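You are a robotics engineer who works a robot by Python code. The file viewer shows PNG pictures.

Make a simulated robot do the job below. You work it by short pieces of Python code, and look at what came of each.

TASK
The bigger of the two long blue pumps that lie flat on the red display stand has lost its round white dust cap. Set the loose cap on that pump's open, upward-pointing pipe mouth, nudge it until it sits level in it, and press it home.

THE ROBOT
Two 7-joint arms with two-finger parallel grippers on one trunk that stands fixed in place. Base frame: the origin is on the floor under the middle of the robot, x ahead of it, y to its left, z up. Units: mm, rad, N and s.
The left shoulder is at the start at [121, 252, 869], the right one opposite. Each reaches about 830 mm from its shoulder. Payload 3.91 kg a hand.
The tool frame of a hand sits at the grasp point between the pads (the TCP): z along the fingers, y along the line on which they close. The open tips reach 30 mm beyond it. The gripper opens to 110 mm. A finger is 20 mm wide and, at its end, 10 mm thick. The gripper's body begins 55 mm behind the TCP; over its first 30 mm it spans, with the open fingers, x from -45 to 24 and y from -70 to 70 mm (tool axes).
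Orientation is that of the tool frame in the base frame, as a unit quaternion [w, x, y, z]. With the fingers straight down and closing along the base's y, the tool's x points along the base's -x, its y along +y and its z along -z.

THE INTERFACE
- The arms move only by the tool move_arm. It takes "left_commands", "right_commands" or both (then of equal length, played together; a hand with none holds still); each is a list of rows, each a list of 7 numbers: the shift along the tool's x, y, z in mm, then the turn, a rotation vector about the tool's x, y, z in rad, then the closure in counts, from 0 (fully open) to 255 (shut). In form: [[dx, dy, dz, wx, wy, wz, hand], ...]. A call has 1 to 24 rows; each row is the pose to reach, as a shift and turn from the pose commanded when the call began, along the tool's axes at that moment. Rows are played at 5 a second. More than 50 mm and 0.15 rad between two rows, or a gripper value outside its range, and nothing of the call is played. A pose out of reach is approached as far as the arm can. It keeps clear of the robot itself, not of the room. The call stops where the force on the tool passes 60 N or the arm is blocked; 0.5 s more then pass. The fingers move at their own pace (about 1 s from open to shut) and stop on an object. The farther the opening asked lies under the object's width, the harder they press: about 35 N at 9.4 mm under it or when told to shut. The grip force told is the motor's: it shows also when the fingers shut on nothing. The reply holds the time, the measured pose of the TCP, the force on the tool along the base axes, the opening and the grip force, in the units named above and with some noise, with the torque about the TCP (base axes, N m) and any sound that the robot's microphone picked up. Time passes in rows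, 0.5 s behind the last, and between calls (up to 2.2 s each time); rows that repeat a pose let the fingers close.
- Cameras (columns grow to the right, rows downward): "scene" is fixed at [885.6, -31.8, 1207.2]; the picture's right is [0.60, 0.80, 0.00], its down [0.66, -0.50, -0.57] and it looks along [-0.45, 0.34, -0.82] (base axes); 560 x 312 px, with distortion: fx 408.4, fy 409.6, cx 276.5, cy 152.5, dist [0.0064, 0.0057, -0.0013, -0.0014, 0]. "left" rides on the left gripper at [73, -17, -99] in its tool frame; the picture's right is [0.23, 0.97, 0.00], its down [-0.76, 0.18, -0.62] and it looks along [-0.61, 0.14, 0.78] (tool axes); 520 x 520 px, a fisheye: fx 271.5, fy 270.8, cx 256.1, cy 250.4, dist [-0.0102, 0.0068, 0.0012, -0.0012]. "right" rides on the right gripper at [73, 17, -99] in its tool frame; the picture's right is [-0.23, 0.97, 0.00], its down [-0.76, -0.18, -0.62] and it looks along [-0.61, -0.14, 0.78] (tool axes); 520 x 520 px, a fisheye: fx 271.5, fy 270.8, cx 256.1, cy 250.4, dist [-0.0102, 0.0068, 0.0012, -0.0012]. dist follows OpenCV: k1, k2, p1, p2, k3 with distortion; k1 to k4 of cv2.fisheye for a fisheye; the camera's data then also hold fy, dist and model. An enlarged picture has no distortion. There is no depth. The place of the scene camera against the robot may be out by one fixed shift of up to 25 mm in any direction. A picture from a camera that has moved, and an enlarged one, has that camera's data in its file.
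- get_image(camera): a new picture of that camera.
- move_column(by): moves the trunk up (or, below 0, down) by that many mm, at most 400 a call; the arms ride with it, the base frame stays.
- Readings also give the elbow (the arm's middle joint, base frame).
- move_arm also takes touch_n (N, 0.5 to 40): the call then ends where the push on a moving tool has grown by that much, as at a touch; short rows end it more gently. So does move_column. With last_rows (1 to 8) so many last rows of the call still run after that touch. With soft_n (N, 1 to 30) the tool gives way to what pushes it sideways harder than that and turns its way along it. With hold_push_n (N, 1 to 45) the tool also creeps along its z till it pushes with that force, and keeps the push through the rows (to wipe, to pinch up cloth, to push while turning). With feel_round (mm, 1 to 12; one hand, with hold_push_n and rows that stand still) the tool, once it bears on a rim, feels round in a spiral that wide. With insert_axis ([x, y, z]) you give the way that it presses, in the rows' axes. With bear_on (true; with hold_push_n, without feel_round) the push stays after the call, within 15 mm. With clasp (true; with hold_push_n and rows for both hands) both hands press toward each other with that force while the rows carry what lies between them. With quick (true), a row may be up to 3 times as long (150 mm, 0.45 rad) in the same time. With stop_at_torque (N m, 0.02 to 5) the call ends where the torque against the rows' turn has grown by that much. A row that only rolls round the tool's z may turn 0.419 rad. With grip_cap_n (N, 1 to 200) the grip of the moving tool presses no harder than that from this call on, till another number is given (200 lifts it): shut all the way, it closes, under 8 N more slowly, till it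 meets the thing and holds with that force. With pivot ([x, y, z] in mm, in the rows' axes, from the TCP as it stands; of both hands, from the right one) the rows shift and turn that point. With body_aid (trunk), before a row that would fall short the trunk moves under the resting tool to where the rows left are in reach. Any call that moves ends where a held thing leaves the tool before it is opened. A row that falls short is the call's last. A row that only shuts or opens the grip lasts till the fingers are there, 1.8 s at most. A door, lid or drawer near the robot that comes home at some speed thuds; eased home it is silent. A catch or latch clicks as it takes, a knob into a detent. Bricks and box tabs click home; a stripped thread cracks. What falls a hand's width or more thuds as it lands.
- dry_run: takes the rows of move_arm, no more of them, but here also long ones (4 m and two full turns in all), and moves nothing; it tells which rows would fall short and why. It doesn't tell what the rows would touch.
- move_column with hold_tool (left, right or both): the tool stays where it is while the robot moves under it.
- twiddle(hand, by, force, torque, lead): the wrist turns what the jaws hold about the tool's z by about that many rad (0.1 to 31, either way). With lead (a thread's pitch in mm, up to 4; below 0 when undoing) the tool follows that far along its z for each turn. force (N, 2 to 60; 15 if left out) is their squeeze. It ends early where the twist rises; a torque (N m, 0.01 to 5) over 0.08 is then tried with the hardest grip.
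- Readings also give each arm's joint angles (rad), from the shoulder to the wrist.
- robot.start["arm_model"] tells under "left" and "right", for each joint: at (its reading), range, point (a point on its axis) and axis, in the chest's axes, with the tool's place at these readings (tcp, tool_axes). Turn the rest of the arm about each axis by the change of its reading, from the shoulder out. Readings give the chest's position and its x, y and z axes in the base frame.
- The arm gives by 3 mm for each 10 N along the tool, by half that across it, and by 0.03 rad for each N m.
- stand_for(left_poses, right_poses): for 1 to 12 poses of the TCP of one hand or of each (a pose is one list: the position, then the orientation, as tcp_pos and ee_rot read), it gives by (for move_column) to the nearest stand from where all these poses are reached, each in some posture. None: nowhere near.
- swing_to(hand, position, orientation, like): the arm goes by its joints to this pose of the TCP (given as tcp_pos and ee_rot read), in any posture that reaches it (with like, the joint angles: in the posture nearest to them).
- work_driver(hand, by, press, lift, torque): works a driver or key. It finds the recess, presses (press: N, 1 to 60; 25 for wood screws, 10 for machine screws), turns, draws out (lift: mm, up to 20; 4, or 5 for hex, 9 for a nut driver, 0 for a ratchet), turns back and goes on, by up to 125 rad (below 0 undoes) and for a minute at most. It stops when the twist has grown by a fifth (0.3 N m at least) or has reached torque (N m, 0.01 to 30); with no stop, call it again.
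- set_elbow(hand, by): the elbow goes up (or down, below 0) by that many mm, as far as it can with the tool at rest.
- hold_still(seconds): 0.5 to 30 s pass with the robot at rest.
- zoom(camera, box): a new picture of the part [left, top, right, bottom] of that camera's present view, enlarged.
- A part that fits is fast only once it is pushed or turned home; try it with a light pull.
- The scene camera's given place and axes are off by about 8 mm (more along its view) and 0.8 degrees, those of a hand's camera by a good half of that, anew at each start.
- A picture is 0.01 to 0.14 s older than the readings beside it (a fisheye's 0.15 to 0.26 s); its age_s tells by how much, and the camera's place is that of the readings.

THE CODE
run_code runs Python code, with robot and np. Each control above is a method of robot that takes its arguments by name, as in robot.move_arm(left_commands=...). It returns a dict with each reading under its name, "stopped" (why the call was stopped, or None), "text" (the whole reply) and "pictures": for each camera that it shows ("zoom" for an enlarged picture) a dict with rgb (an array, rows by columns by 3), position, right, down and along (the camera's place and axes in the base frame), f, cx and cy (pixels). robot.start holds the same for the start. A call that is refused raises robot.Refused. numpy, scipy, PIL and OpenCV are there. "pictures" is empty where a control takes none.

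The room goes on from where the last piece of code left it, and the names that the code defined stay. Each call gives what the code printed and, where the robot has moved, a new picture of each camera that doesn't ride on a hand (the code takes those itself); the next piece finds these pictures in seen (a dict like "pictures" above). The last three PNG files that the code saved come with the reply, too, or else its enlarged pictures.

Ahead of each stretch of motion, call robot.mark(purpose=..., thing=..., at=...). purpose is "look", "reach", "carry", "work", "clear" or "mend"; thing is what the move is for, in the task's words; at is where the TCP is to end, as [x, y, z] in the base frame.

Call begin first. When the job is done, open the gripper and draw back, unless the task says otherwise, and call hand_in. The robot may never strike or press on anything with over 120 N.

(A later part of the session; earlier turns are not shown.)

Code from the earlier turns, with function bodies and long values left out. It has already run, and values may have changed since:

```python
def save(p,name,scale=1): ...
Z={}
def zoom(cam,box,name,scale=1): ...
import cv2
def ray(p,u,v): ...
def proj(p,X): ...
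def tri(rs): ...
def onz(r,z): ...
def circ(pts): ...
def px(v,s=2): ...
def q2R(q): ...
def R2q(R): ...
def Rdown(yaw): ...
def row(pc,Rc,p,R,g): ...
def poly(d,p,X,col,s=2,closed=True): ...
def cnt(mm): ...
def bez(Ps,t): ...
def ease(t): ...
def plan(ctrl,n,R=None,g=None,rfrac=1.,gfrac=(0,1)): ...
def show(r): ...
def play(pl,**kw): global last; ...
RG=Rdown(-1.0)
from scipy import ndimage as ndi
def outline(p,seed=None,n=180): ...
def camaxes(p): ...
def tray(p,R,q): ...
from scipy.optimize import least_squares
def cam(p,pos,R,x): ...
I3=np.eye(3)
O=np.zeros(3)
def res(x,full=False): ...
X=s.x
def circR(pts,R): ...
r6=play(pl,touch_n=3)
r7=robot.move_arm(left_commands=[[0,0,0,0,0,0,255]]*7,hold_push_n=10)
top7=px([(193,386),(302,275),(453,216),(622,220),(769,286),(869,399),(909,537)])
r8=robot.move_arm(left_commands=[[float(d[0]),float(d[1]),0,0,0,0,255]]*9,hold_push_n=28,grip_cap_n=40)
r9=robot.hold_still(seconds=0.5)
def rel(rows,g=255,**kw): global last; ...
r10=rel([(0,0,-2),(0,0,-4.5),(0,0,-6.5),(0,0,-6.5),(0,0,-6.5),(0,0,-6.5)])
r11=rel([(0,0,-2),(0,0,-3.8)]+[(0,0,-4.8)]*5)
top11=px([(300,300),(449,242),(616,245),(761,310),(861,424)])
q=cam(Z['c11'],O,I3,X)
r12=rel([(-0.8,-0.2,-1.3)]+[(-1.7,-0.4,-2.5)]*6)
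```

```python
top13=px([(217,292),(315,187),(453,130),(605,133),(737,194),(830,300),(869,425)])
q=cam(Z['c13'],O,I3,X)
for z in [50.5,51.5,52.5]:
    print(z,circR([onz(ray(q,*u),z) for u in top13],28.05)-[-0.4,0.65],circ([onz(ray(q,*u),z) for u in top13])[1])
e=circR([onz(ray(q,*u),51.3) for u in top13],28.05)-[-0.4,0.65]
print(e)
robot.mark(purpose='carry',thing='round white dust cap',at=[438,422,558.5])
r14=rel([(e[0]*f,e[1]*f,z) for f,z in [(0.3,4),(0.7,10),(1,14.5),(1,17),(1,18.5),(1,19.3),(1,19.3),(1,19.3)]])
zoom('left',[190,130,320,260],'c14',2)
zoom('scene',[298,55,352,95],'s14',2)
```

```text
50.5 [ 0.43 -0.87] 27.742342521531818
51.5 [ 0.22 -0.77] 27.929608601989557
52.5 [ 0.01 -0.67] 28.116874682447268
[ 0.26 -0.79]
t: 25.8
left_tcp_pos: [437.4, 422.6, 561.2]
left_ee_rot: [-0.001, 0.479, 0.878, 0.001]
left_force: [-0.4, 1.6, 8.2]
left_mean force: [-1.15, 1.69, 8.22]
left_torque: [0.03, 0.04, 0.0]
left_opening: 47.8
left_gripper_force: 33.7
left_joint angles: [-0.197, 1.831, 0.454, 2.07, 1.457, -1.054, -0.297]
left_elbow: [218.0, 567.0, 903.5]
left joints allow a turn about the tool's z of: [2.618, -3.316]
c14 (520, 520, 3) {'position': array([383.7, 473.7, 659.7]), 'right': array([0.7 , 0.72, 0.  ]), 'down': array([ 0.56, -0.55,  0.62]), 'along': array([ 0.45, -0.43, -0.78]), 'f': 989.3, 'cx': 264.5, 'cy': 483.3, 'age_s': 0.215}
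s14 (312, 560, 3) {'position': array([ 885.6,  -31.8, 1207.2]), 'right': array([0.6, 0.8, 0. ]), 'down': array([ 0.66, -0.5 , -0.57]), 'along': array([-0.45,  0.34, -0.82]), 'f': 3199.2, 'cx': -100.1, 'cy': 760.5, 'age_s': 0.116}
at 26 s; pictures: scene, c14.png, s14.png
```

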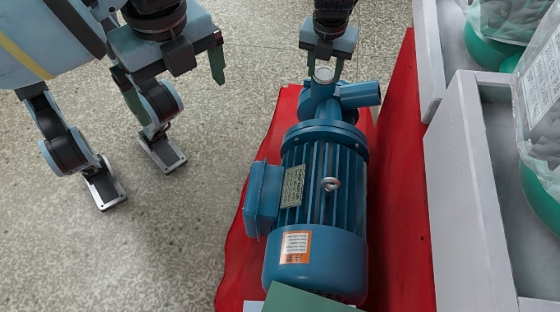

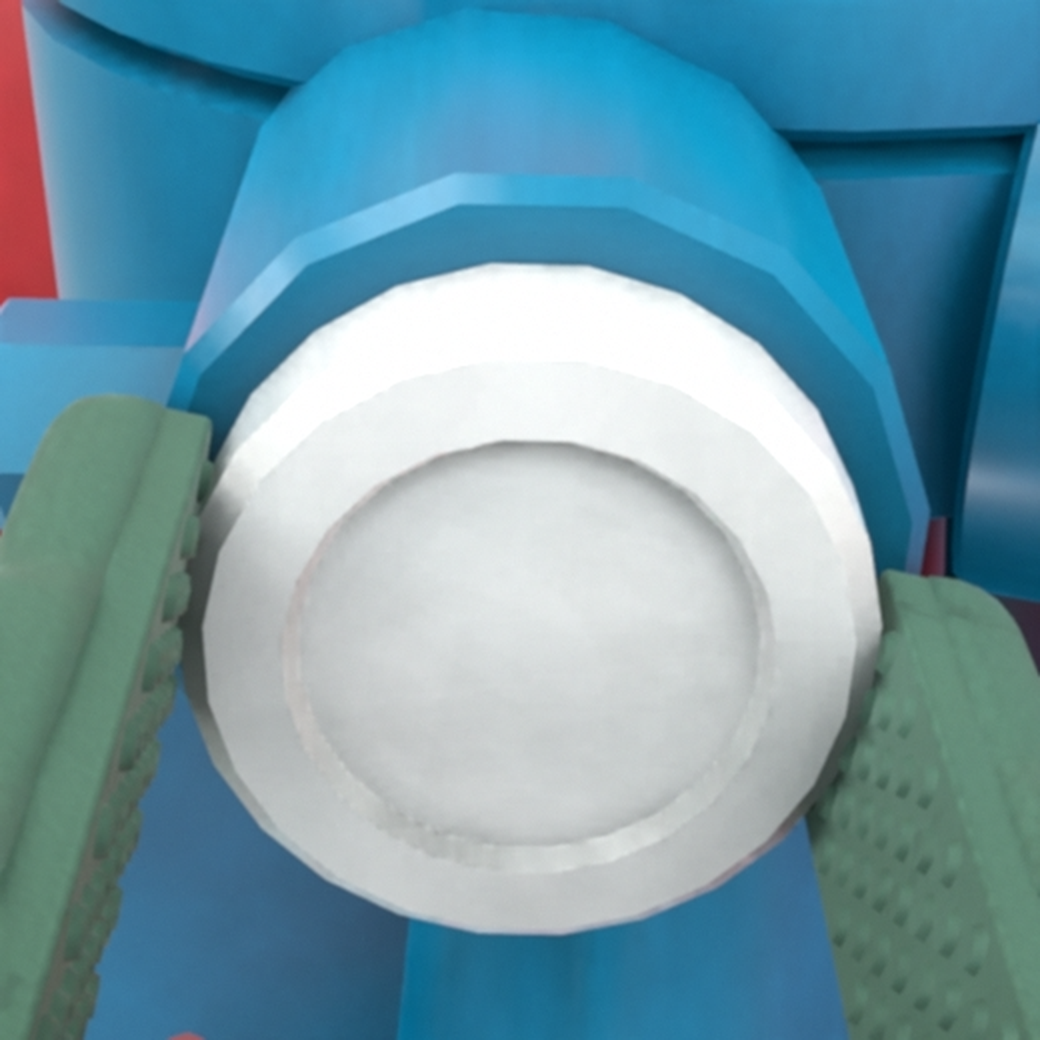

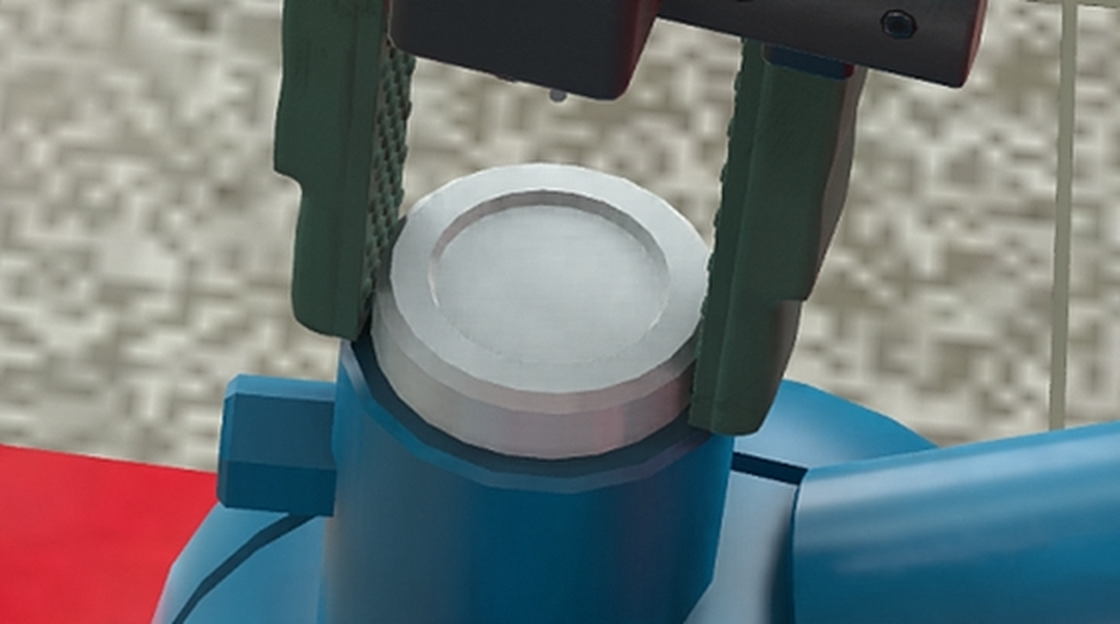

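```python
def grad(p):
    g=cv2.GaussianBlur(np.asarray(p['rgb']).astype(np.float32),(0,0),1.2)
    gx=cv2.Sobel(g,cv2.CV_32F,1,0);gy=cv2.Sobel(g,cv2.CV_32F,0,1)
    return np.sqrt(np.sqrt((gx**2+gy**2).sum(2)))
def shift(a,b,box,m=22):
    x0,y0,x1,y1=box;A=grad(a)[y0:y1,x0:x1];B=grad(b)[y0-m:y1+m,x0-m:x1+m]
    c=cv2.matchTemplate(B,A,cv2.TM_CCOEFF_NORMED);j,i=np.unravel_index(c.argmax(),c.shape)
    i=min(max(i,1),2*m-1);j=min(max(j,1),2*m-1)
    f=lambda l,c0,r:0.5*(l-r)/(l-2*c0+r)
    return np.array([i-m+f(*c[j,i-1:i+2]),j-m+f(*c[j-1:j+2,i])]),c.max()
qh=cam(Z['c7'],O,I3,X)
V7=np.array([onz(ray(qh,*u),33.7) for u in top7])
E7=np.array([a+(b-a)*t for a,b in zip(V7[:-1],V7[1:]) for t in np.linspace(0.1,0.9,12)])
cen7=np.r_[circ(V7)[0],33.7]
nrm=(E7-cen7)/np.linalg.norm(E7-cen7,axis=1)[:,None]
def stubshift(p,h):
    g=cv2.GaussianBlur(np.asarray(p['rgb']).astype(np.float32).sum(2),(0,0),0.8)
    def sc(d):
        o=np.array([d[0],d[1],h]); s=[]
        for k,dz in [(-0.25,0),(0.25,0.25)]:
            uv=proj(qh,E7+o+nrm*k+[0,0,dz]); s.append(ndi.map_coordinates(g,[uv[:,1],uv[:,0]],order=1))
        return np.clip(s[1]-s[0],-40,40).mean()+0.1*np.clip(s[1]-s[0],-150,150).mean()
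    best=max([(a,b) for a in np.arange(-3,3.1,0.25) for b in np.arange(-2,2.1,0.25)],key=sc)
    return np.array(max([(best[0]+a,best[1]+b) for a in np.arange(-.25,.26,0.05) for b in np.arange(-.25,.26,0.05)],key=sc))
def measure(k):
    s,c=shift(Z['s7'],Z['s%s'%k],(215,80,340,205))
    o,d=ray(Z['s7'],276,141);C=o+d*(562-o[2])/d[2]; u0=proj(Z['s7'],C)[0]; h=0
    for it in range(3):
        e=stubshift(Z['c%s'%k],h)
        h=least_squares(lambda x:proj(Z['s7'],C-RG@np.array([e[0]-0.28*(x[0]-h),e[1],x[0]]))[0]-u0-s,[h]).x[0]
    return e+cen7[:2]-[-0.4,0.65],round(h,2),round(float(c),2)
for k,r in [(6,r6),(7,r7),(8,r8),(9,r9),(10,r10),(11,r11),(12,r12),(14,r14)]:
    print(k,measure(k),'F tool',RG.T@np.array(r.get('left_mean force',r['left_force'])),'T',RG.T@np.array(r['left_torque']))
```

```text
6 (array([-0.55, -0.26]), np.float64(2.59), 0.95) F tool [-1.21  0.77  1.4 ] T [ 0.02 -0.03  0.01]
7 (array([-0.1 , -0.26]), np.float64(-0.05), 1.0) F tool [-0.11 -1.82 -7.9 ] T [0.06 0.03 0.03]
8 (array([ 1.1 , -0.76]), np.float64(-0.08), 0.94) F tool [  3.53  -2.19 -27.51] T [0.62 0.23 0.04]
9 (array([ 1.45, -0.86]), np.float64(-0.09), 0.94) F tool [  2.12  -1.99 -28.21] T [0.57 0.35 0.03]
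10 (array([ 1.4 , -0.96]), np.float64(-0.02), 0.95) F tool [-3.75  0.45 -9.71] T [ 0.2  -0.02 -0.07]
11 (array([-1.75, -0.16]), np.float64(-0.04), 0.95) F tool [-0.23  0.43 -2.43] T [0.02 0.05 0.  ]
12 (array([-0.25,  0.34]), np.float64(2.27), 0.96) F tool [-0.69  1.35 -0.07] T [ 0.01  0.01 -0.04]
14 (array([ 0.45, -0.01]), np.float64(0.89), 0.96) F tool [ 2.04 -0.05 -8.22] T [0.02 0.05 0.  ]
at 26 s; pictures: none, as the robot has not moved
```

```python
robot.mark(purpose='work',thing='round white dust cap',at=[437.5,422.5,559])
def look(k,r):
    for c,b,n in [('left',[190,130,320,260],'c'),('scene',[298,55,352,95],'s')]:
        p=robot.zoom(camera=c,box=b)['pictures']['zoom'];Z[n+str(k)]=p;save(p,n+str(k)+'.png',2)
    print(k,measure(k),'F tool',RG.T@np.array(r.get('left_mean force',r['left_force'])),'T',RG.T@np.array(r['left_torque']))
r15=rel([(0.5,-0.05,0.8)]+[(1.1,-0.15,1.8)]*5)
look(15,r15)
```

```text
t: 27.1
left_tcp_pos: [437.5, 422.7, 561.1]
left_ee_rot: [0.001, 0.48, 0.877, 0.001]
left_force: [-0.9, 0.7, 9.8]
left_mean force: [-0.84, 0.55, 10.16]
left_torque: [0.02, 0.02, 0.01]
left_opening: 47.8
left_gripper_force: 34.3
left_joint angles: [-0.197, 1.829, 0.454, 2.07, 1.456, -1.054, -0.298]
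left_elbow: [217.1, 571.8, 901.7]
left joints allow a turn about the tool's z of: [2.618, -3.316]
15 (array([ 0.45, -0.16]), np.float64(0.87), 0.97) F tool [  0.92  -0.41 -10.16] T [ 0.01  0.03 -0.01]
at 27 s; pictures: scene, c15.png, s15.png
```

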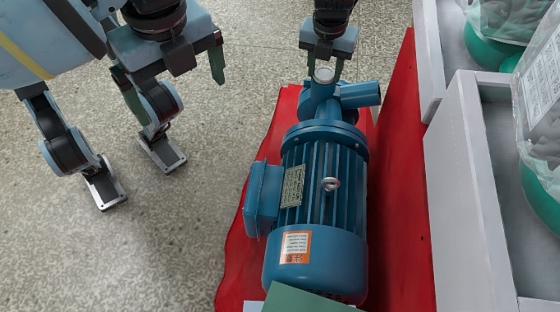

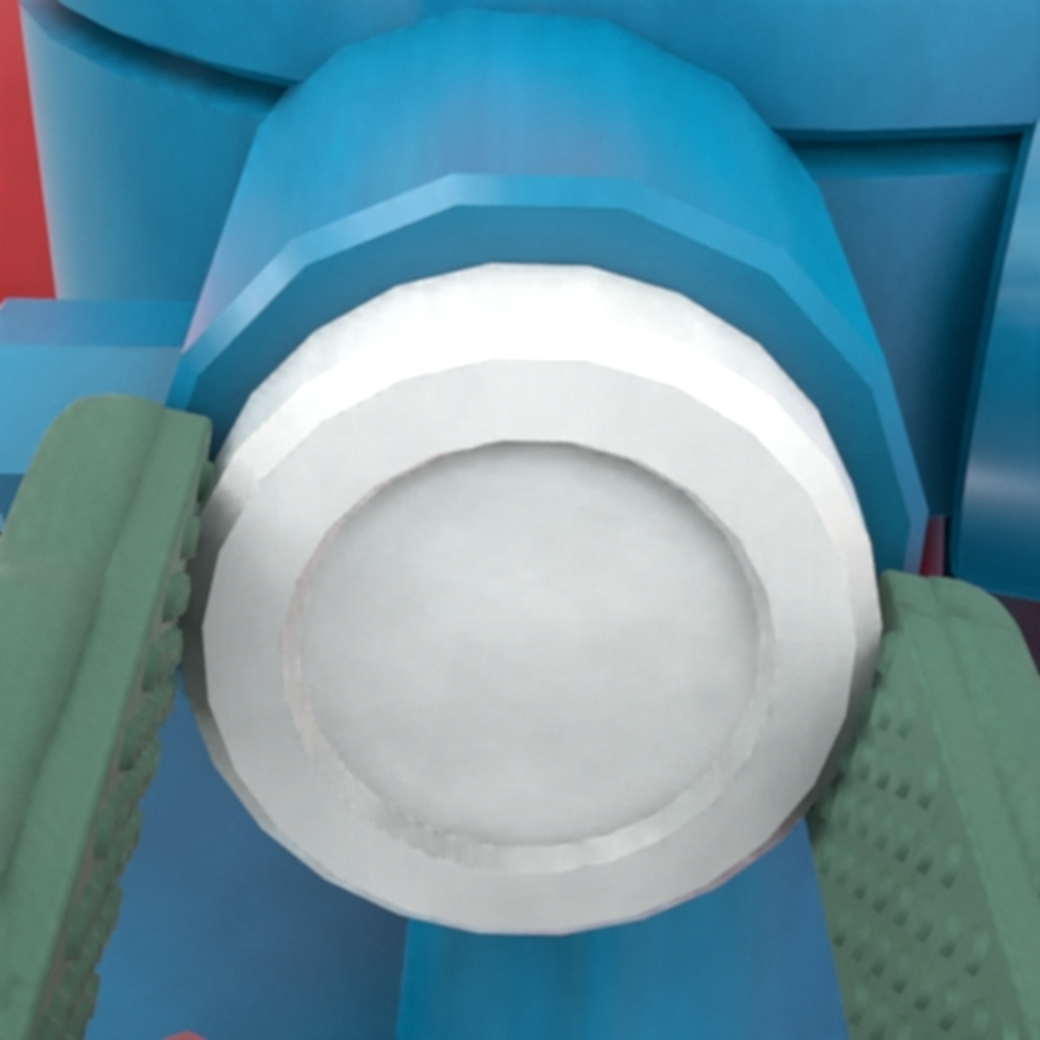

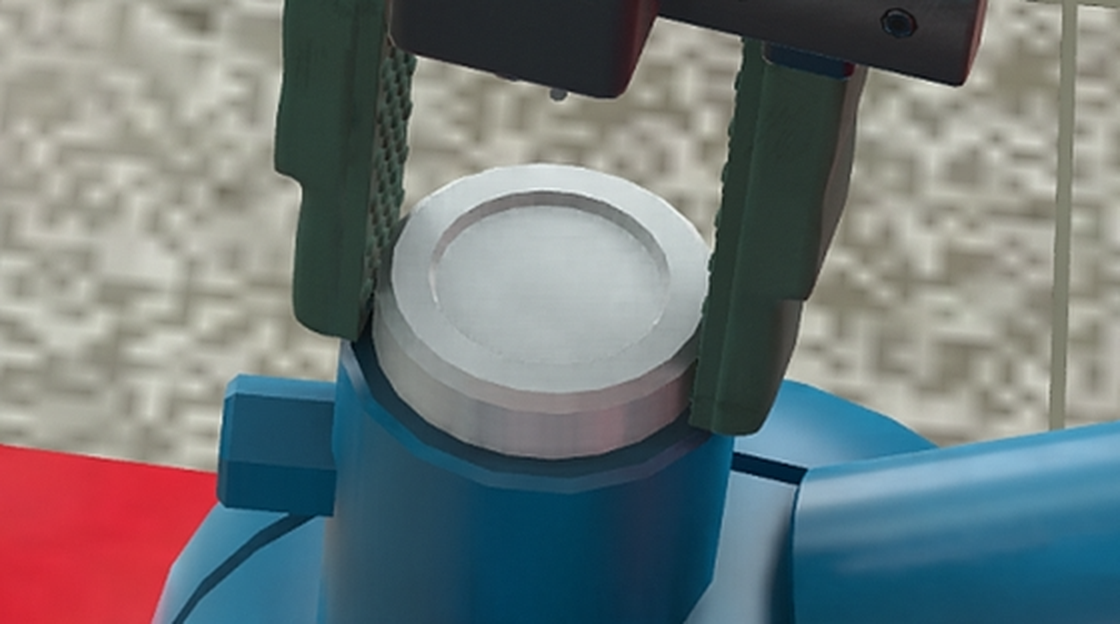

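```python
r16=rel([(0.5,-0.15,1.5),(1.0,-0.3,3.0)]+[(1.5,-0.45,4.5)]*5)
look(16,r16)
```

```text
t: 28.6
left_tcp_pos: [438.4, 421.4, 560.2]
left_ee_rot: [0.001, 0.48, 0.877, 0.0]
left_force: [0.1, -0.1, 21.0]
left_mean force: [-0.4, 0.35, 19.02]
left_torque: [-0.17, 0.51, 0.01]
left_opening: 47.8
left_gripper_force: 33.7
left_joint angles: [-0.201, 1.831, 0.454, 2.066, 1.457, -1.049, -0.3]
left_elbow: [217.2, 567.9, 904.4]
left joints allow a turn about the tool's z of: [2.618, -3.316]
16 (array([ 0.1 , -0.21]), np.float64(-0.03), 0.97) F tool [  0.51  -0.15 -19.02] T [ 0.52  0.13 -0.01]
at 29 s; pictures: scene, c16.png, s16.png
```

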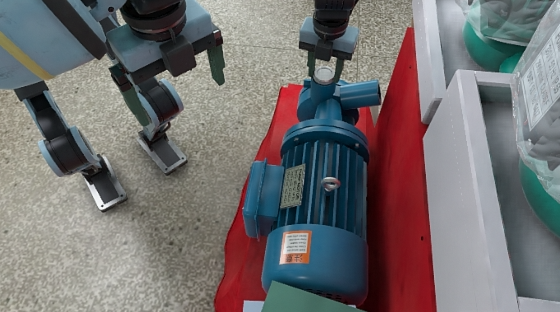

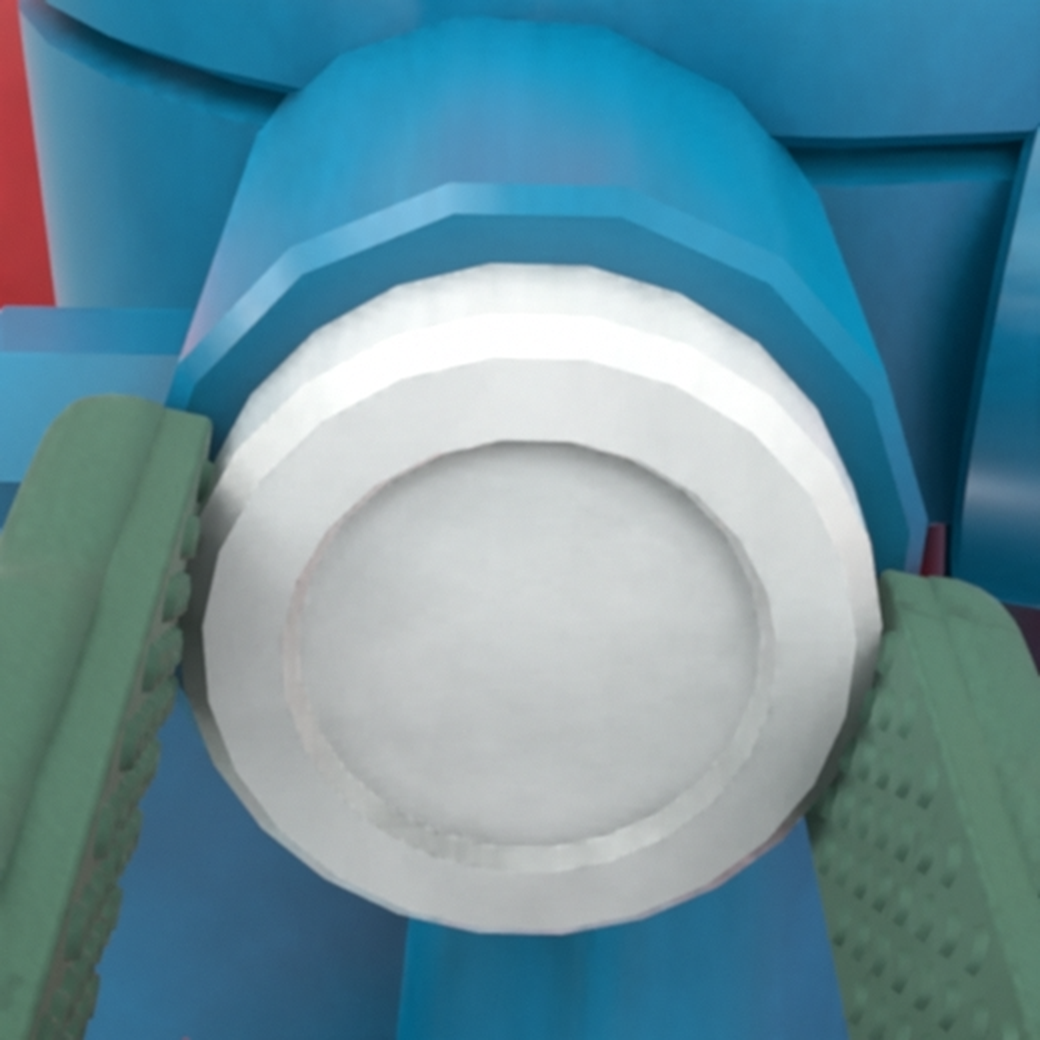

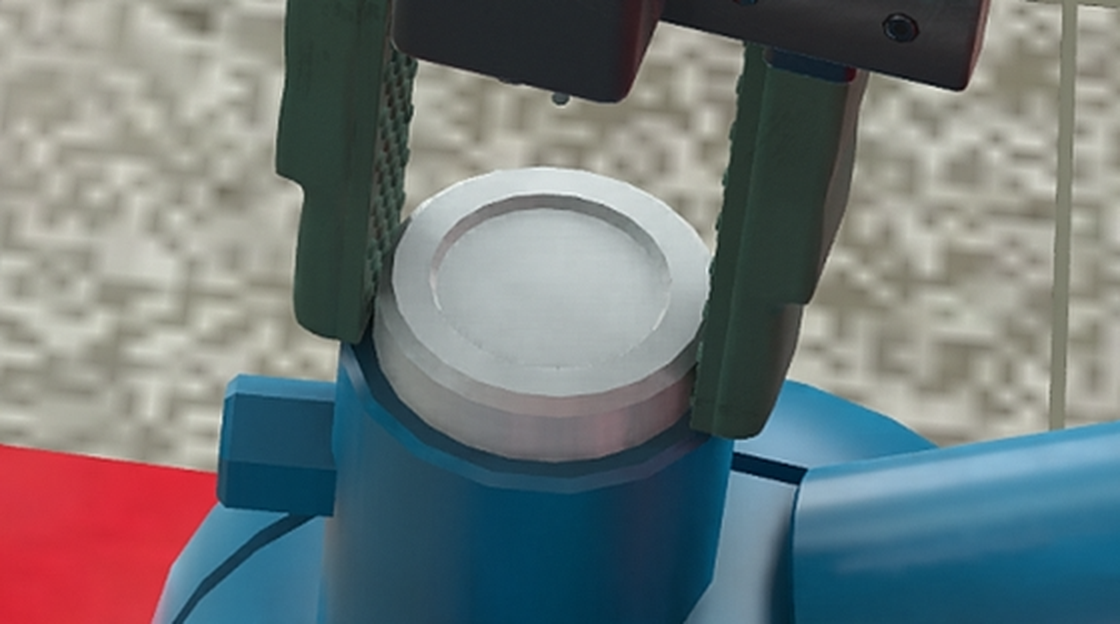

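```python
r17=rel([(-0.5,0.12,-1.8),(-1.1,0.27,-3.8),(-1.6,0.4,-5.7)]+[(-2.1,0.5,-7.3)]*5)
look(17,r17)
```

```text
t: 30.3
left_tcp_pos: [437.0, 422.0, 559.9]
left_ee_rot: [0.0, 0.48, 0.877, -0.001]
left_force: [0.8, 0.7, 3.2]
left_mean force: [0.55, 1.26, 2.55]
left_torque: [0.05, 0.04, -0.03]
left_opening: 47.8
left_gripper_force: 33.8
left_joint angles: [-0.197, 1.831, 0.45, 2.072, 1.456, -1.052, -0.297]
left_elbow: [215.5, 571.4, 906.0]
left joints allow a turn about the tool's z of: [2.618, -3.316]
17 (array([0.4 , 0.49]), np.float64(-0.0), 0.95) F tool [ 0.76  1.14 -2.55] T [0.01 0.06 0.03]
at 30 s; pictures: scene, c17.png, s17.png
```

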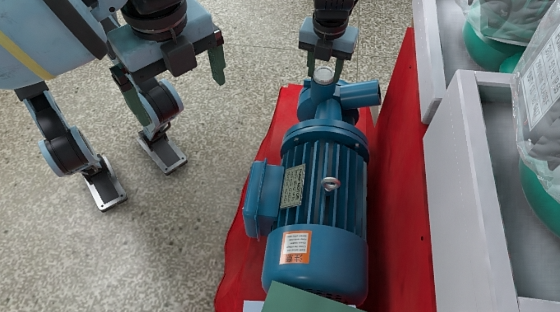

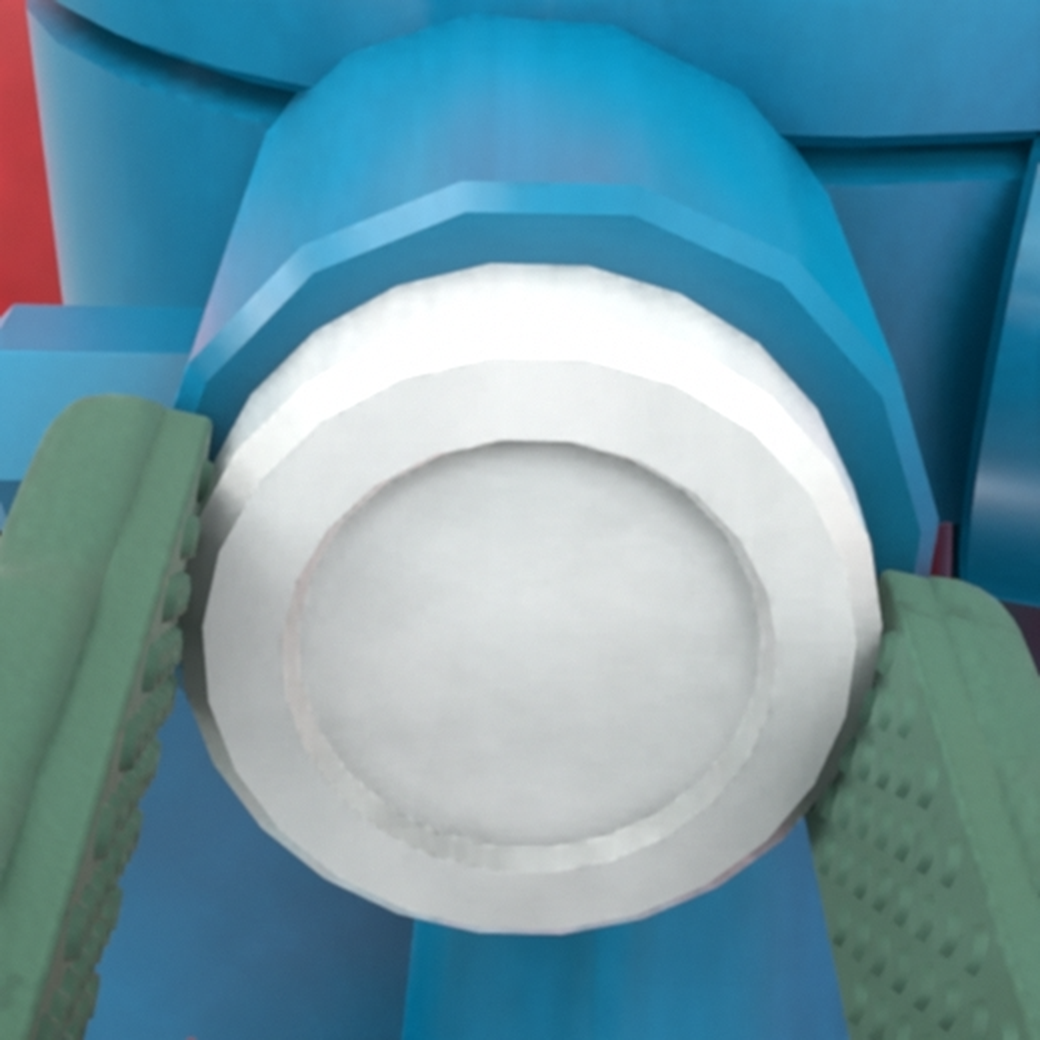

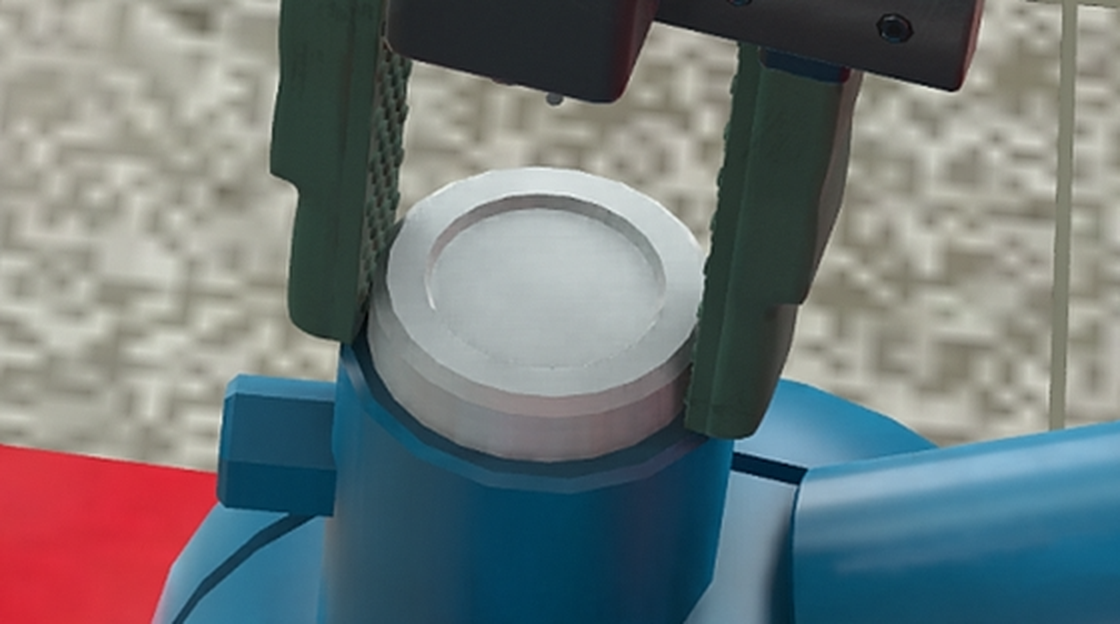

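```python
r18=rel([(0,0.35,-1.1)]+[(0,0.7,-2.2)]*6)
look(18,r18)
```

```text
t: 31.8
left_tcp_pos: [438.5, 423.2, 560.1]
left_ee_rot: [0.0, 0.479, 0.878, -0.001]
left_force: [0.9, -0.8, 0.3]
left_mean force: [0.68, -0.43, 0.21]
left_torque: [-0.01, 0.0, 0.02]
left_opening: 47.8
left_gripper_force: 34.4
left_joint angles: [-0.19, 1.826, 0.45, 2.072, 1.457, -1.058, -0.3]
left_elbow: [216.3, 569.7, 902.9]
left joints allow a turn about the tool's z of: [2.618, -3.316]
18 (array([-0.5 , -0.06]), np.float64(1.13), 0.96) F tool [-0.73  0.34 -0.21] T [ 0.01 -0.01 -0.02]
at 32 s; pictures: scene, c18.png, s18.png
```

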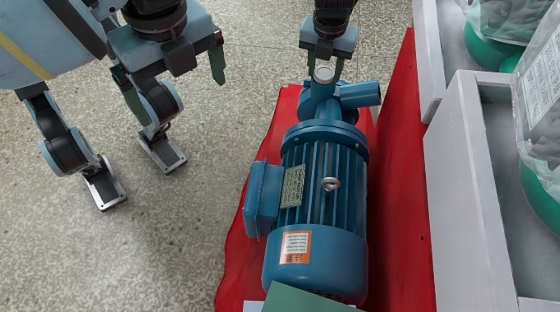

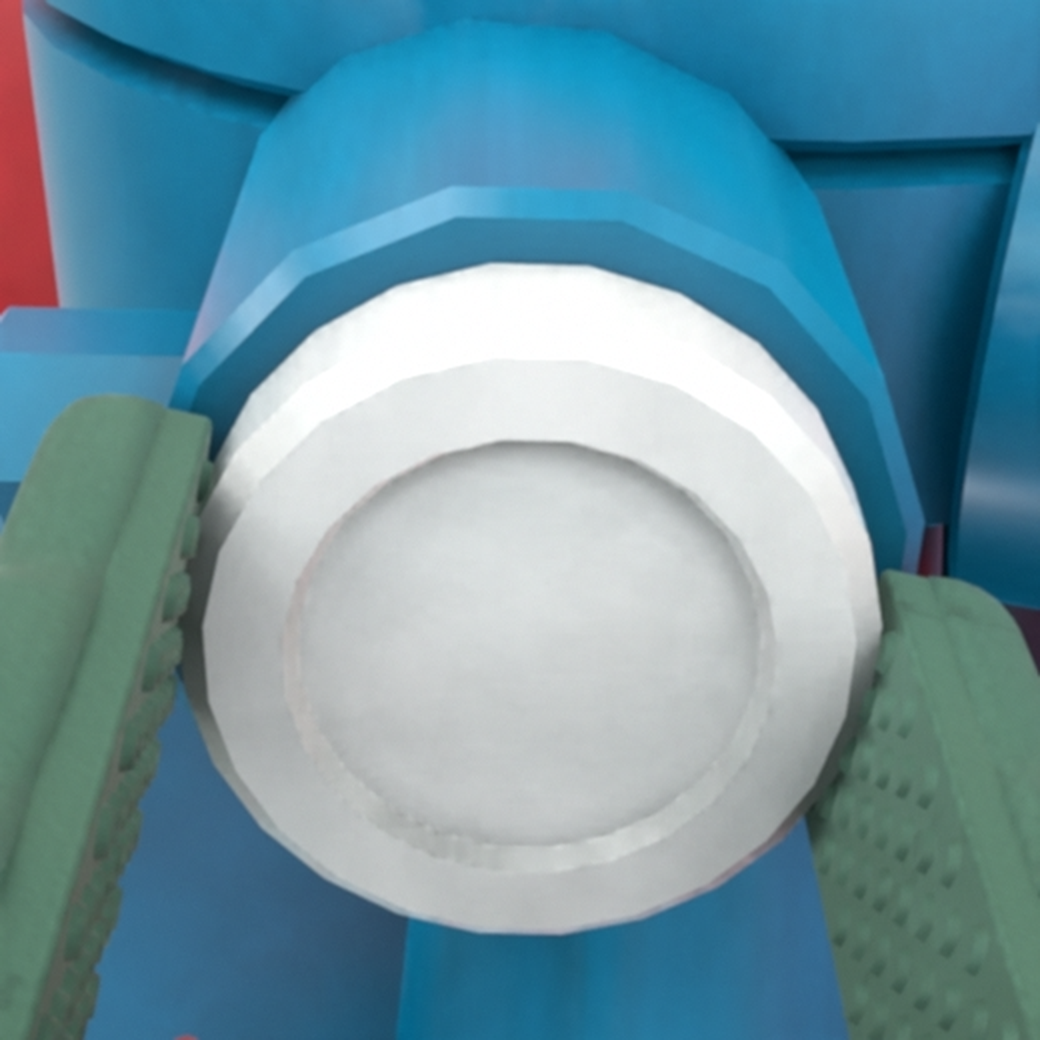

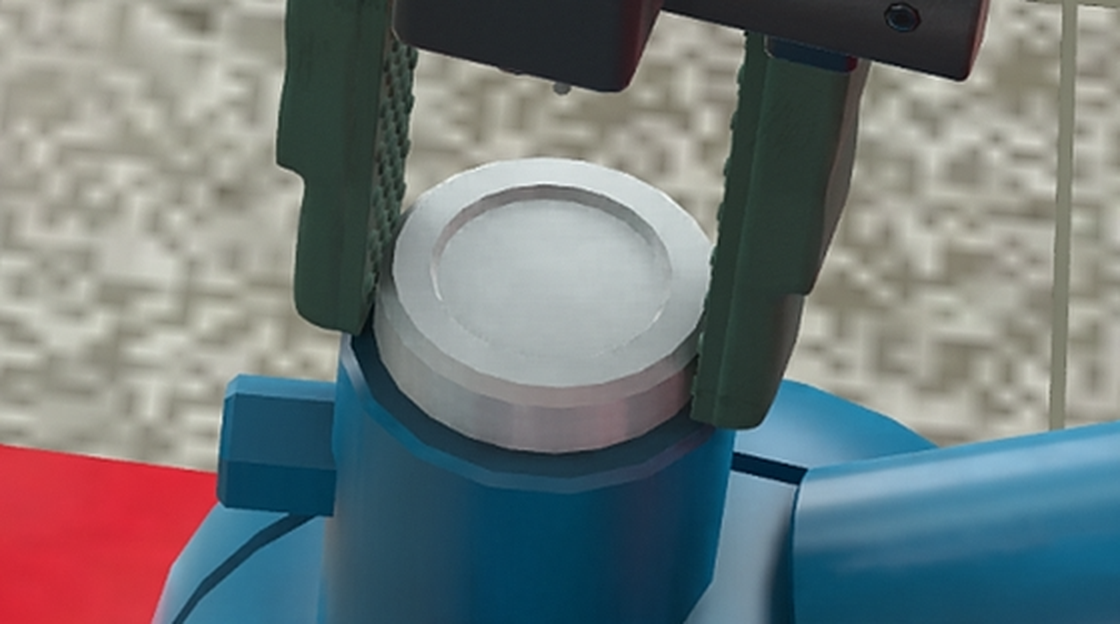

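```python
r19=rel([(-0.3*min(i/2,1),0,-0.8*i) for i in range(1,10)],touch_n=3.5)
look(19,r19)
```

```text
t: 34.0
left_tcp_pos: [438.2, 421.9, 567.8]
left_ee_rot: [0.0, 0.479, 0.878, -0.001]
left_force: [-0.4, -0.5, 0.0]
left_torque: [0.05, 0.02, 0.0]
left_opening: 47.8
left_gripper_force: 34.0
left_joint angles: [-0.168, 1.817, 0.452, 2.079, 1.468, -1.08, -0.305]
left_elbow: [213.9, 572.7, 907.1]
left joints allow a turn about the tool's z of: [2.618, -3.316]
19 (array([ 0.2 , -0.36]), np.float64(7.99), 0.94) F tool [-0.2  -0.61  0.  ] T [-0.01  0.05  0.  ]
at 34 s; pictures: scene, c19.png, s19.png
```

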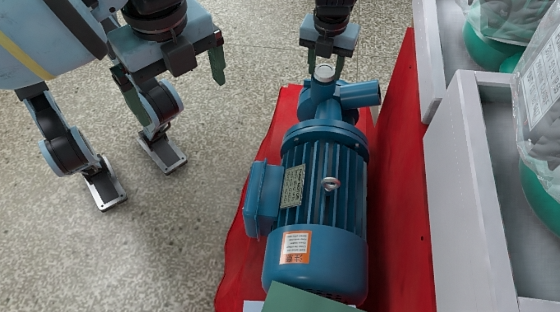

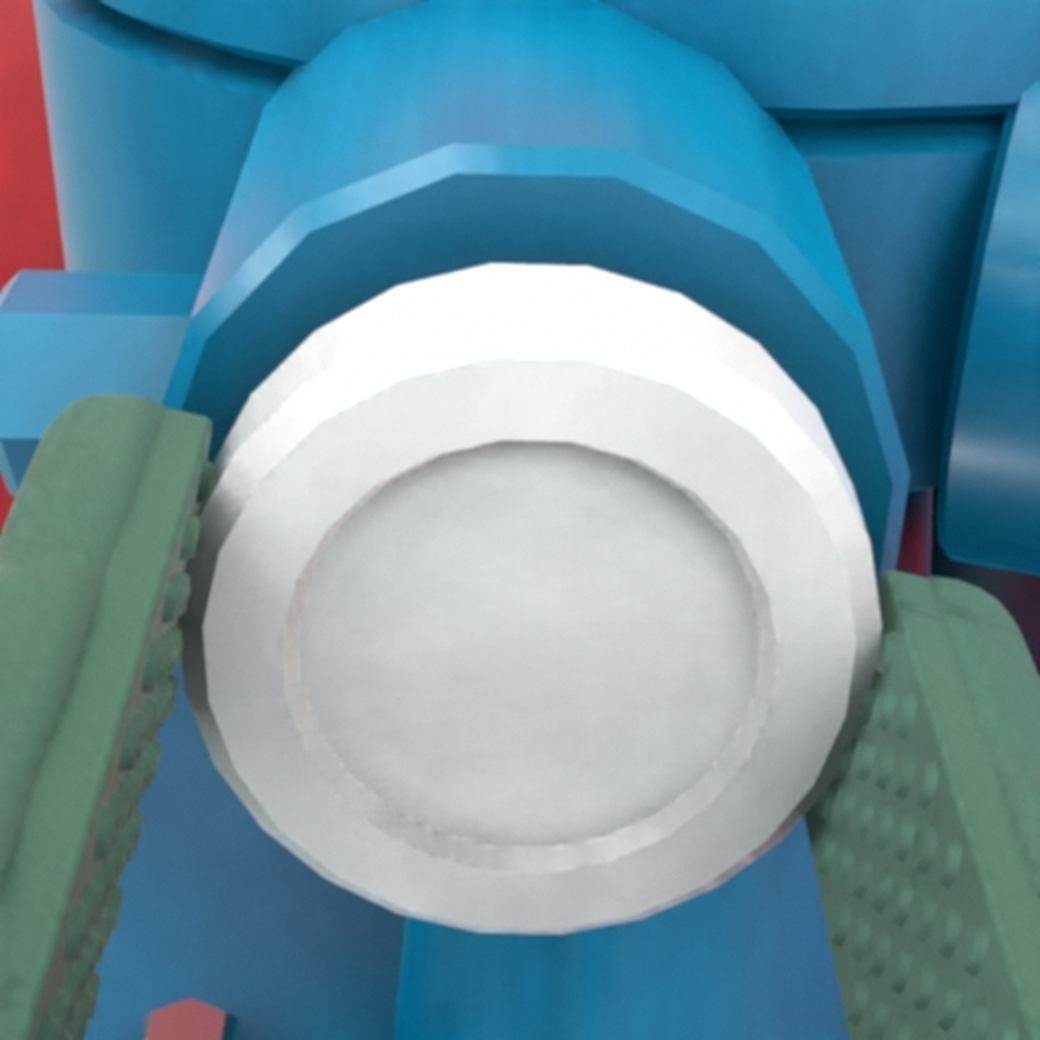

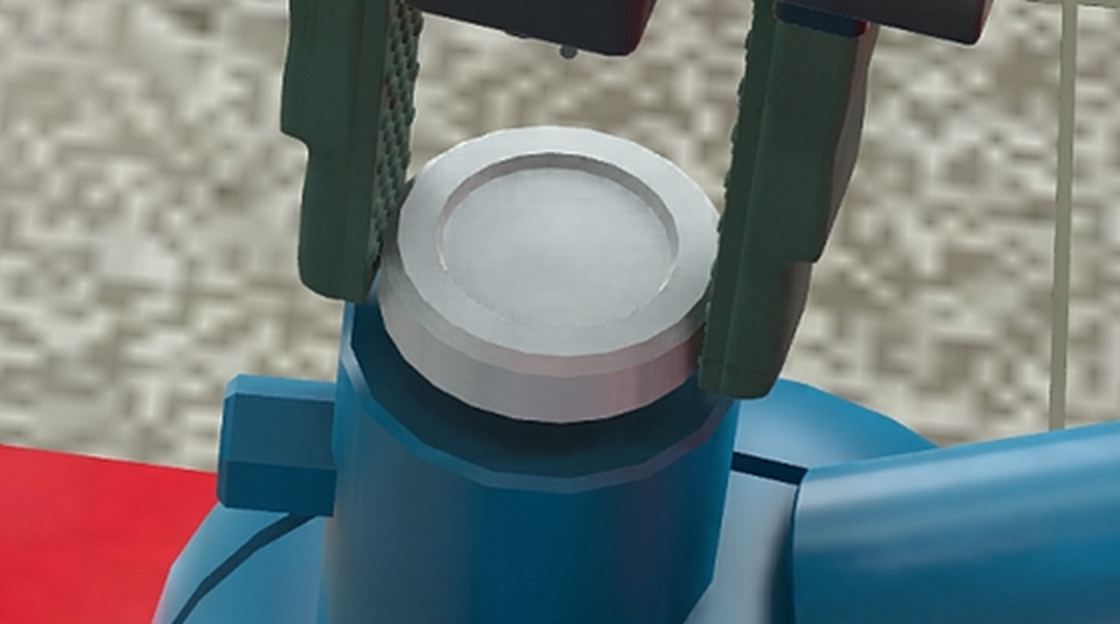

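```python
robot.mark(purpose='mend',thing='round white dust cap',at=[438,422.3,559.5])
e=(0.7,-0.36)
r20=rel([(e[0]*f,e[1]*f,z) for f,z in [(0,-4),(0.2,-8.5),(0.4,-10.5),(0.7,-9),(1,-3.5),(1,4),(1,10),(1,10.1),(1,10.1),(1,10.1),(1,10.1),(1,10.1)]])
look(20,r20)
```

```text
t: 36.5
left_tcp_pos: [438.0, 422.6, 559.9]
left_ee_rot: [0.001, 0.48, 0.877, -0.001]
left_force: [-0.3, -1.0, 6.3]
left_mean force: [-0.26, -0.28, 6.54]
left_torque: [-0.01, 0.0, 0.02]
left_opening: 47.8
left_gripper_force: 34.5
left_joint angles: [-0.187, 1.827, 0.443, 2.072, 1.457, -1.052, -0.3]
left_elbow: [216.6, 572.7, 905.7]
left joints allow a turn about the tool's z of: [2.618, -3.316]
20 (array([-0.5 , -0.16]), np.float64(0.94), 0.94) F tool [-0.1  -0.37 -6.54] T [ 0.01 -0.01 -0.02]
at 37 s; pictures: scene, c20.png, s20.png
```

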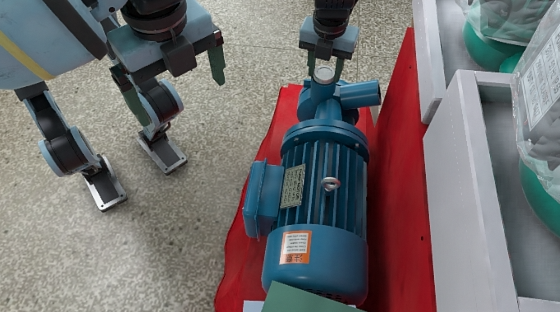

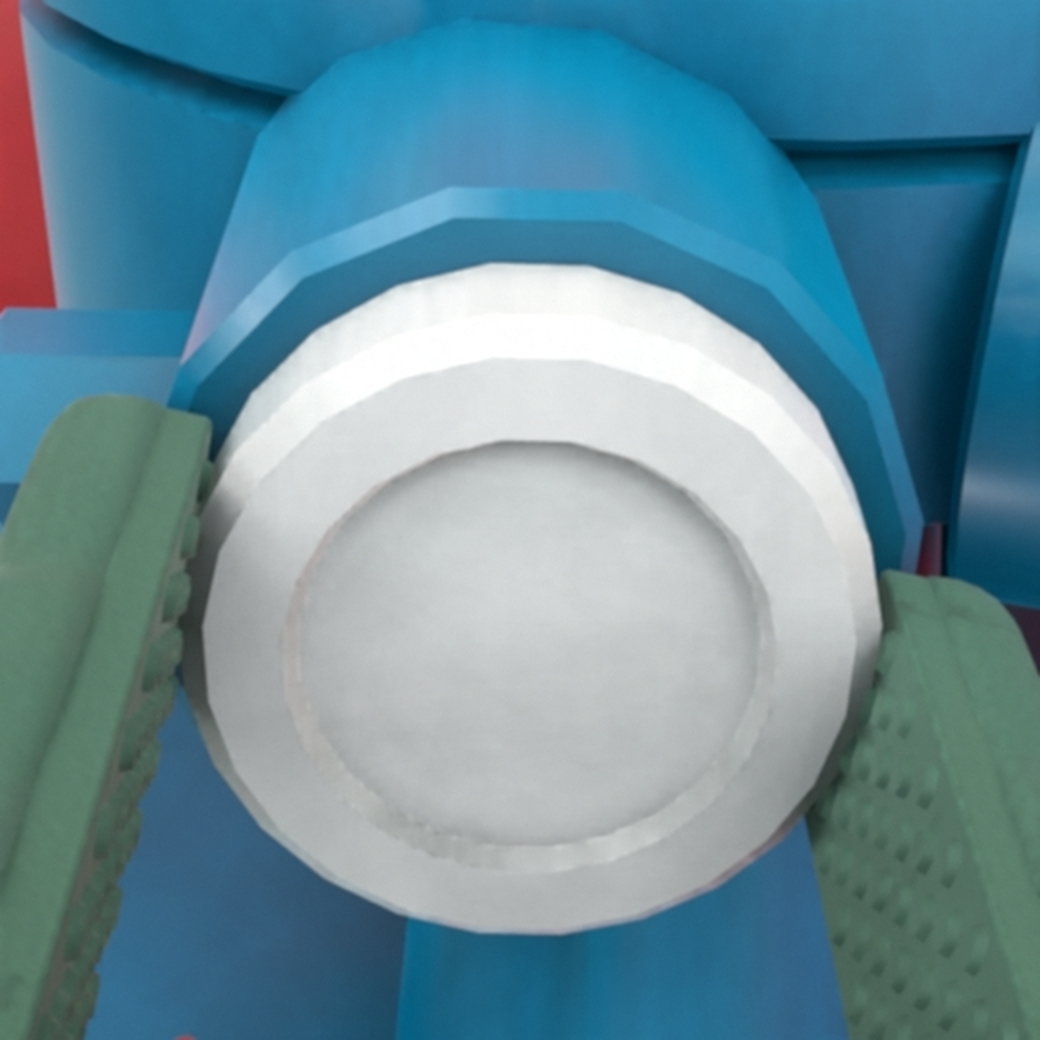

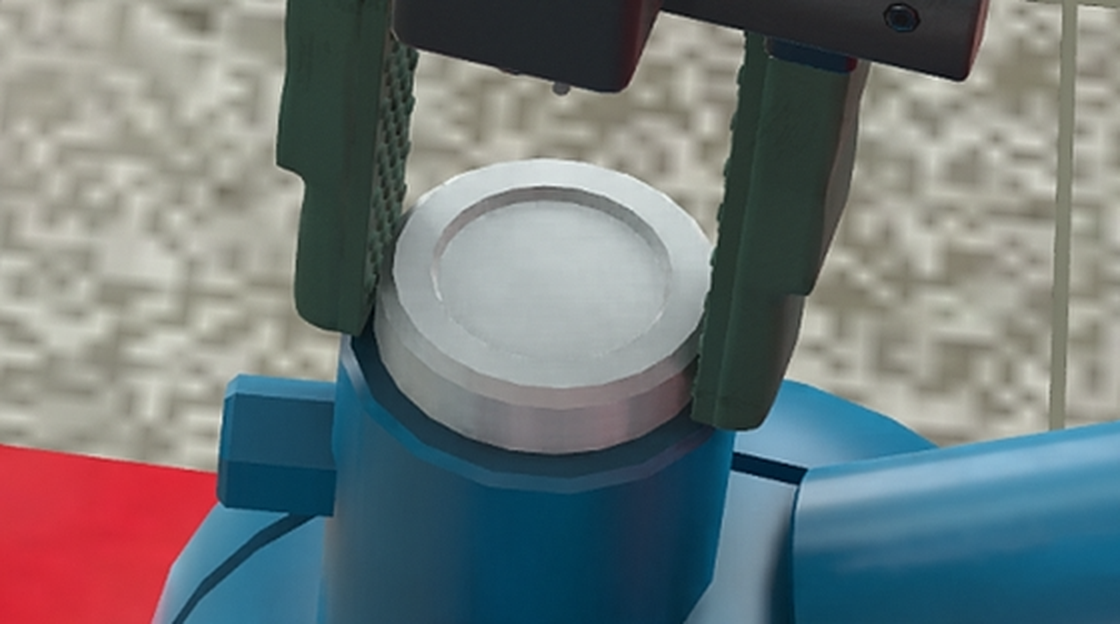

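```python
robot.mark(purpose='work',thing='round white dust cap',at=[438,422.6,560])
r21=rel([(-0.35,0.0,-1.5),(-0.7,0.05,-3)]+[(-1.0,0.1,-4.2)]*6)
look(21,r21)
```

```text
t: 38.2
left_tcp_pos: [438.1, 421.8, 562.1]
left_ee_rot: [0.0, 0.479, 0.878, -0.001]
left_force: [-0.2, 1.1, 0.7]
left_mean force: [0.41, 0.13, -0.03]
left_torque: [0.0, 0.03, 0.02]
left_opening: 47.8
left_gripper_force: 34.6
left_joint angles: [-0.182, 1.827, 0.443, 2.073, 1.459, -1.058, -0.298]
left_elbow: [216.6, 572.7, 905.7]
left joints allow a turn about the tool's z of: [2.618, -3.316]
21 (array([-0.05,  0.24]), np.float64(2.29), 0.95) F tool [-0.11  0.42  0.03] T [ 0.03  0.02 -0.02]
at 38 s; pictures: scene, c21.png, s21.png
```

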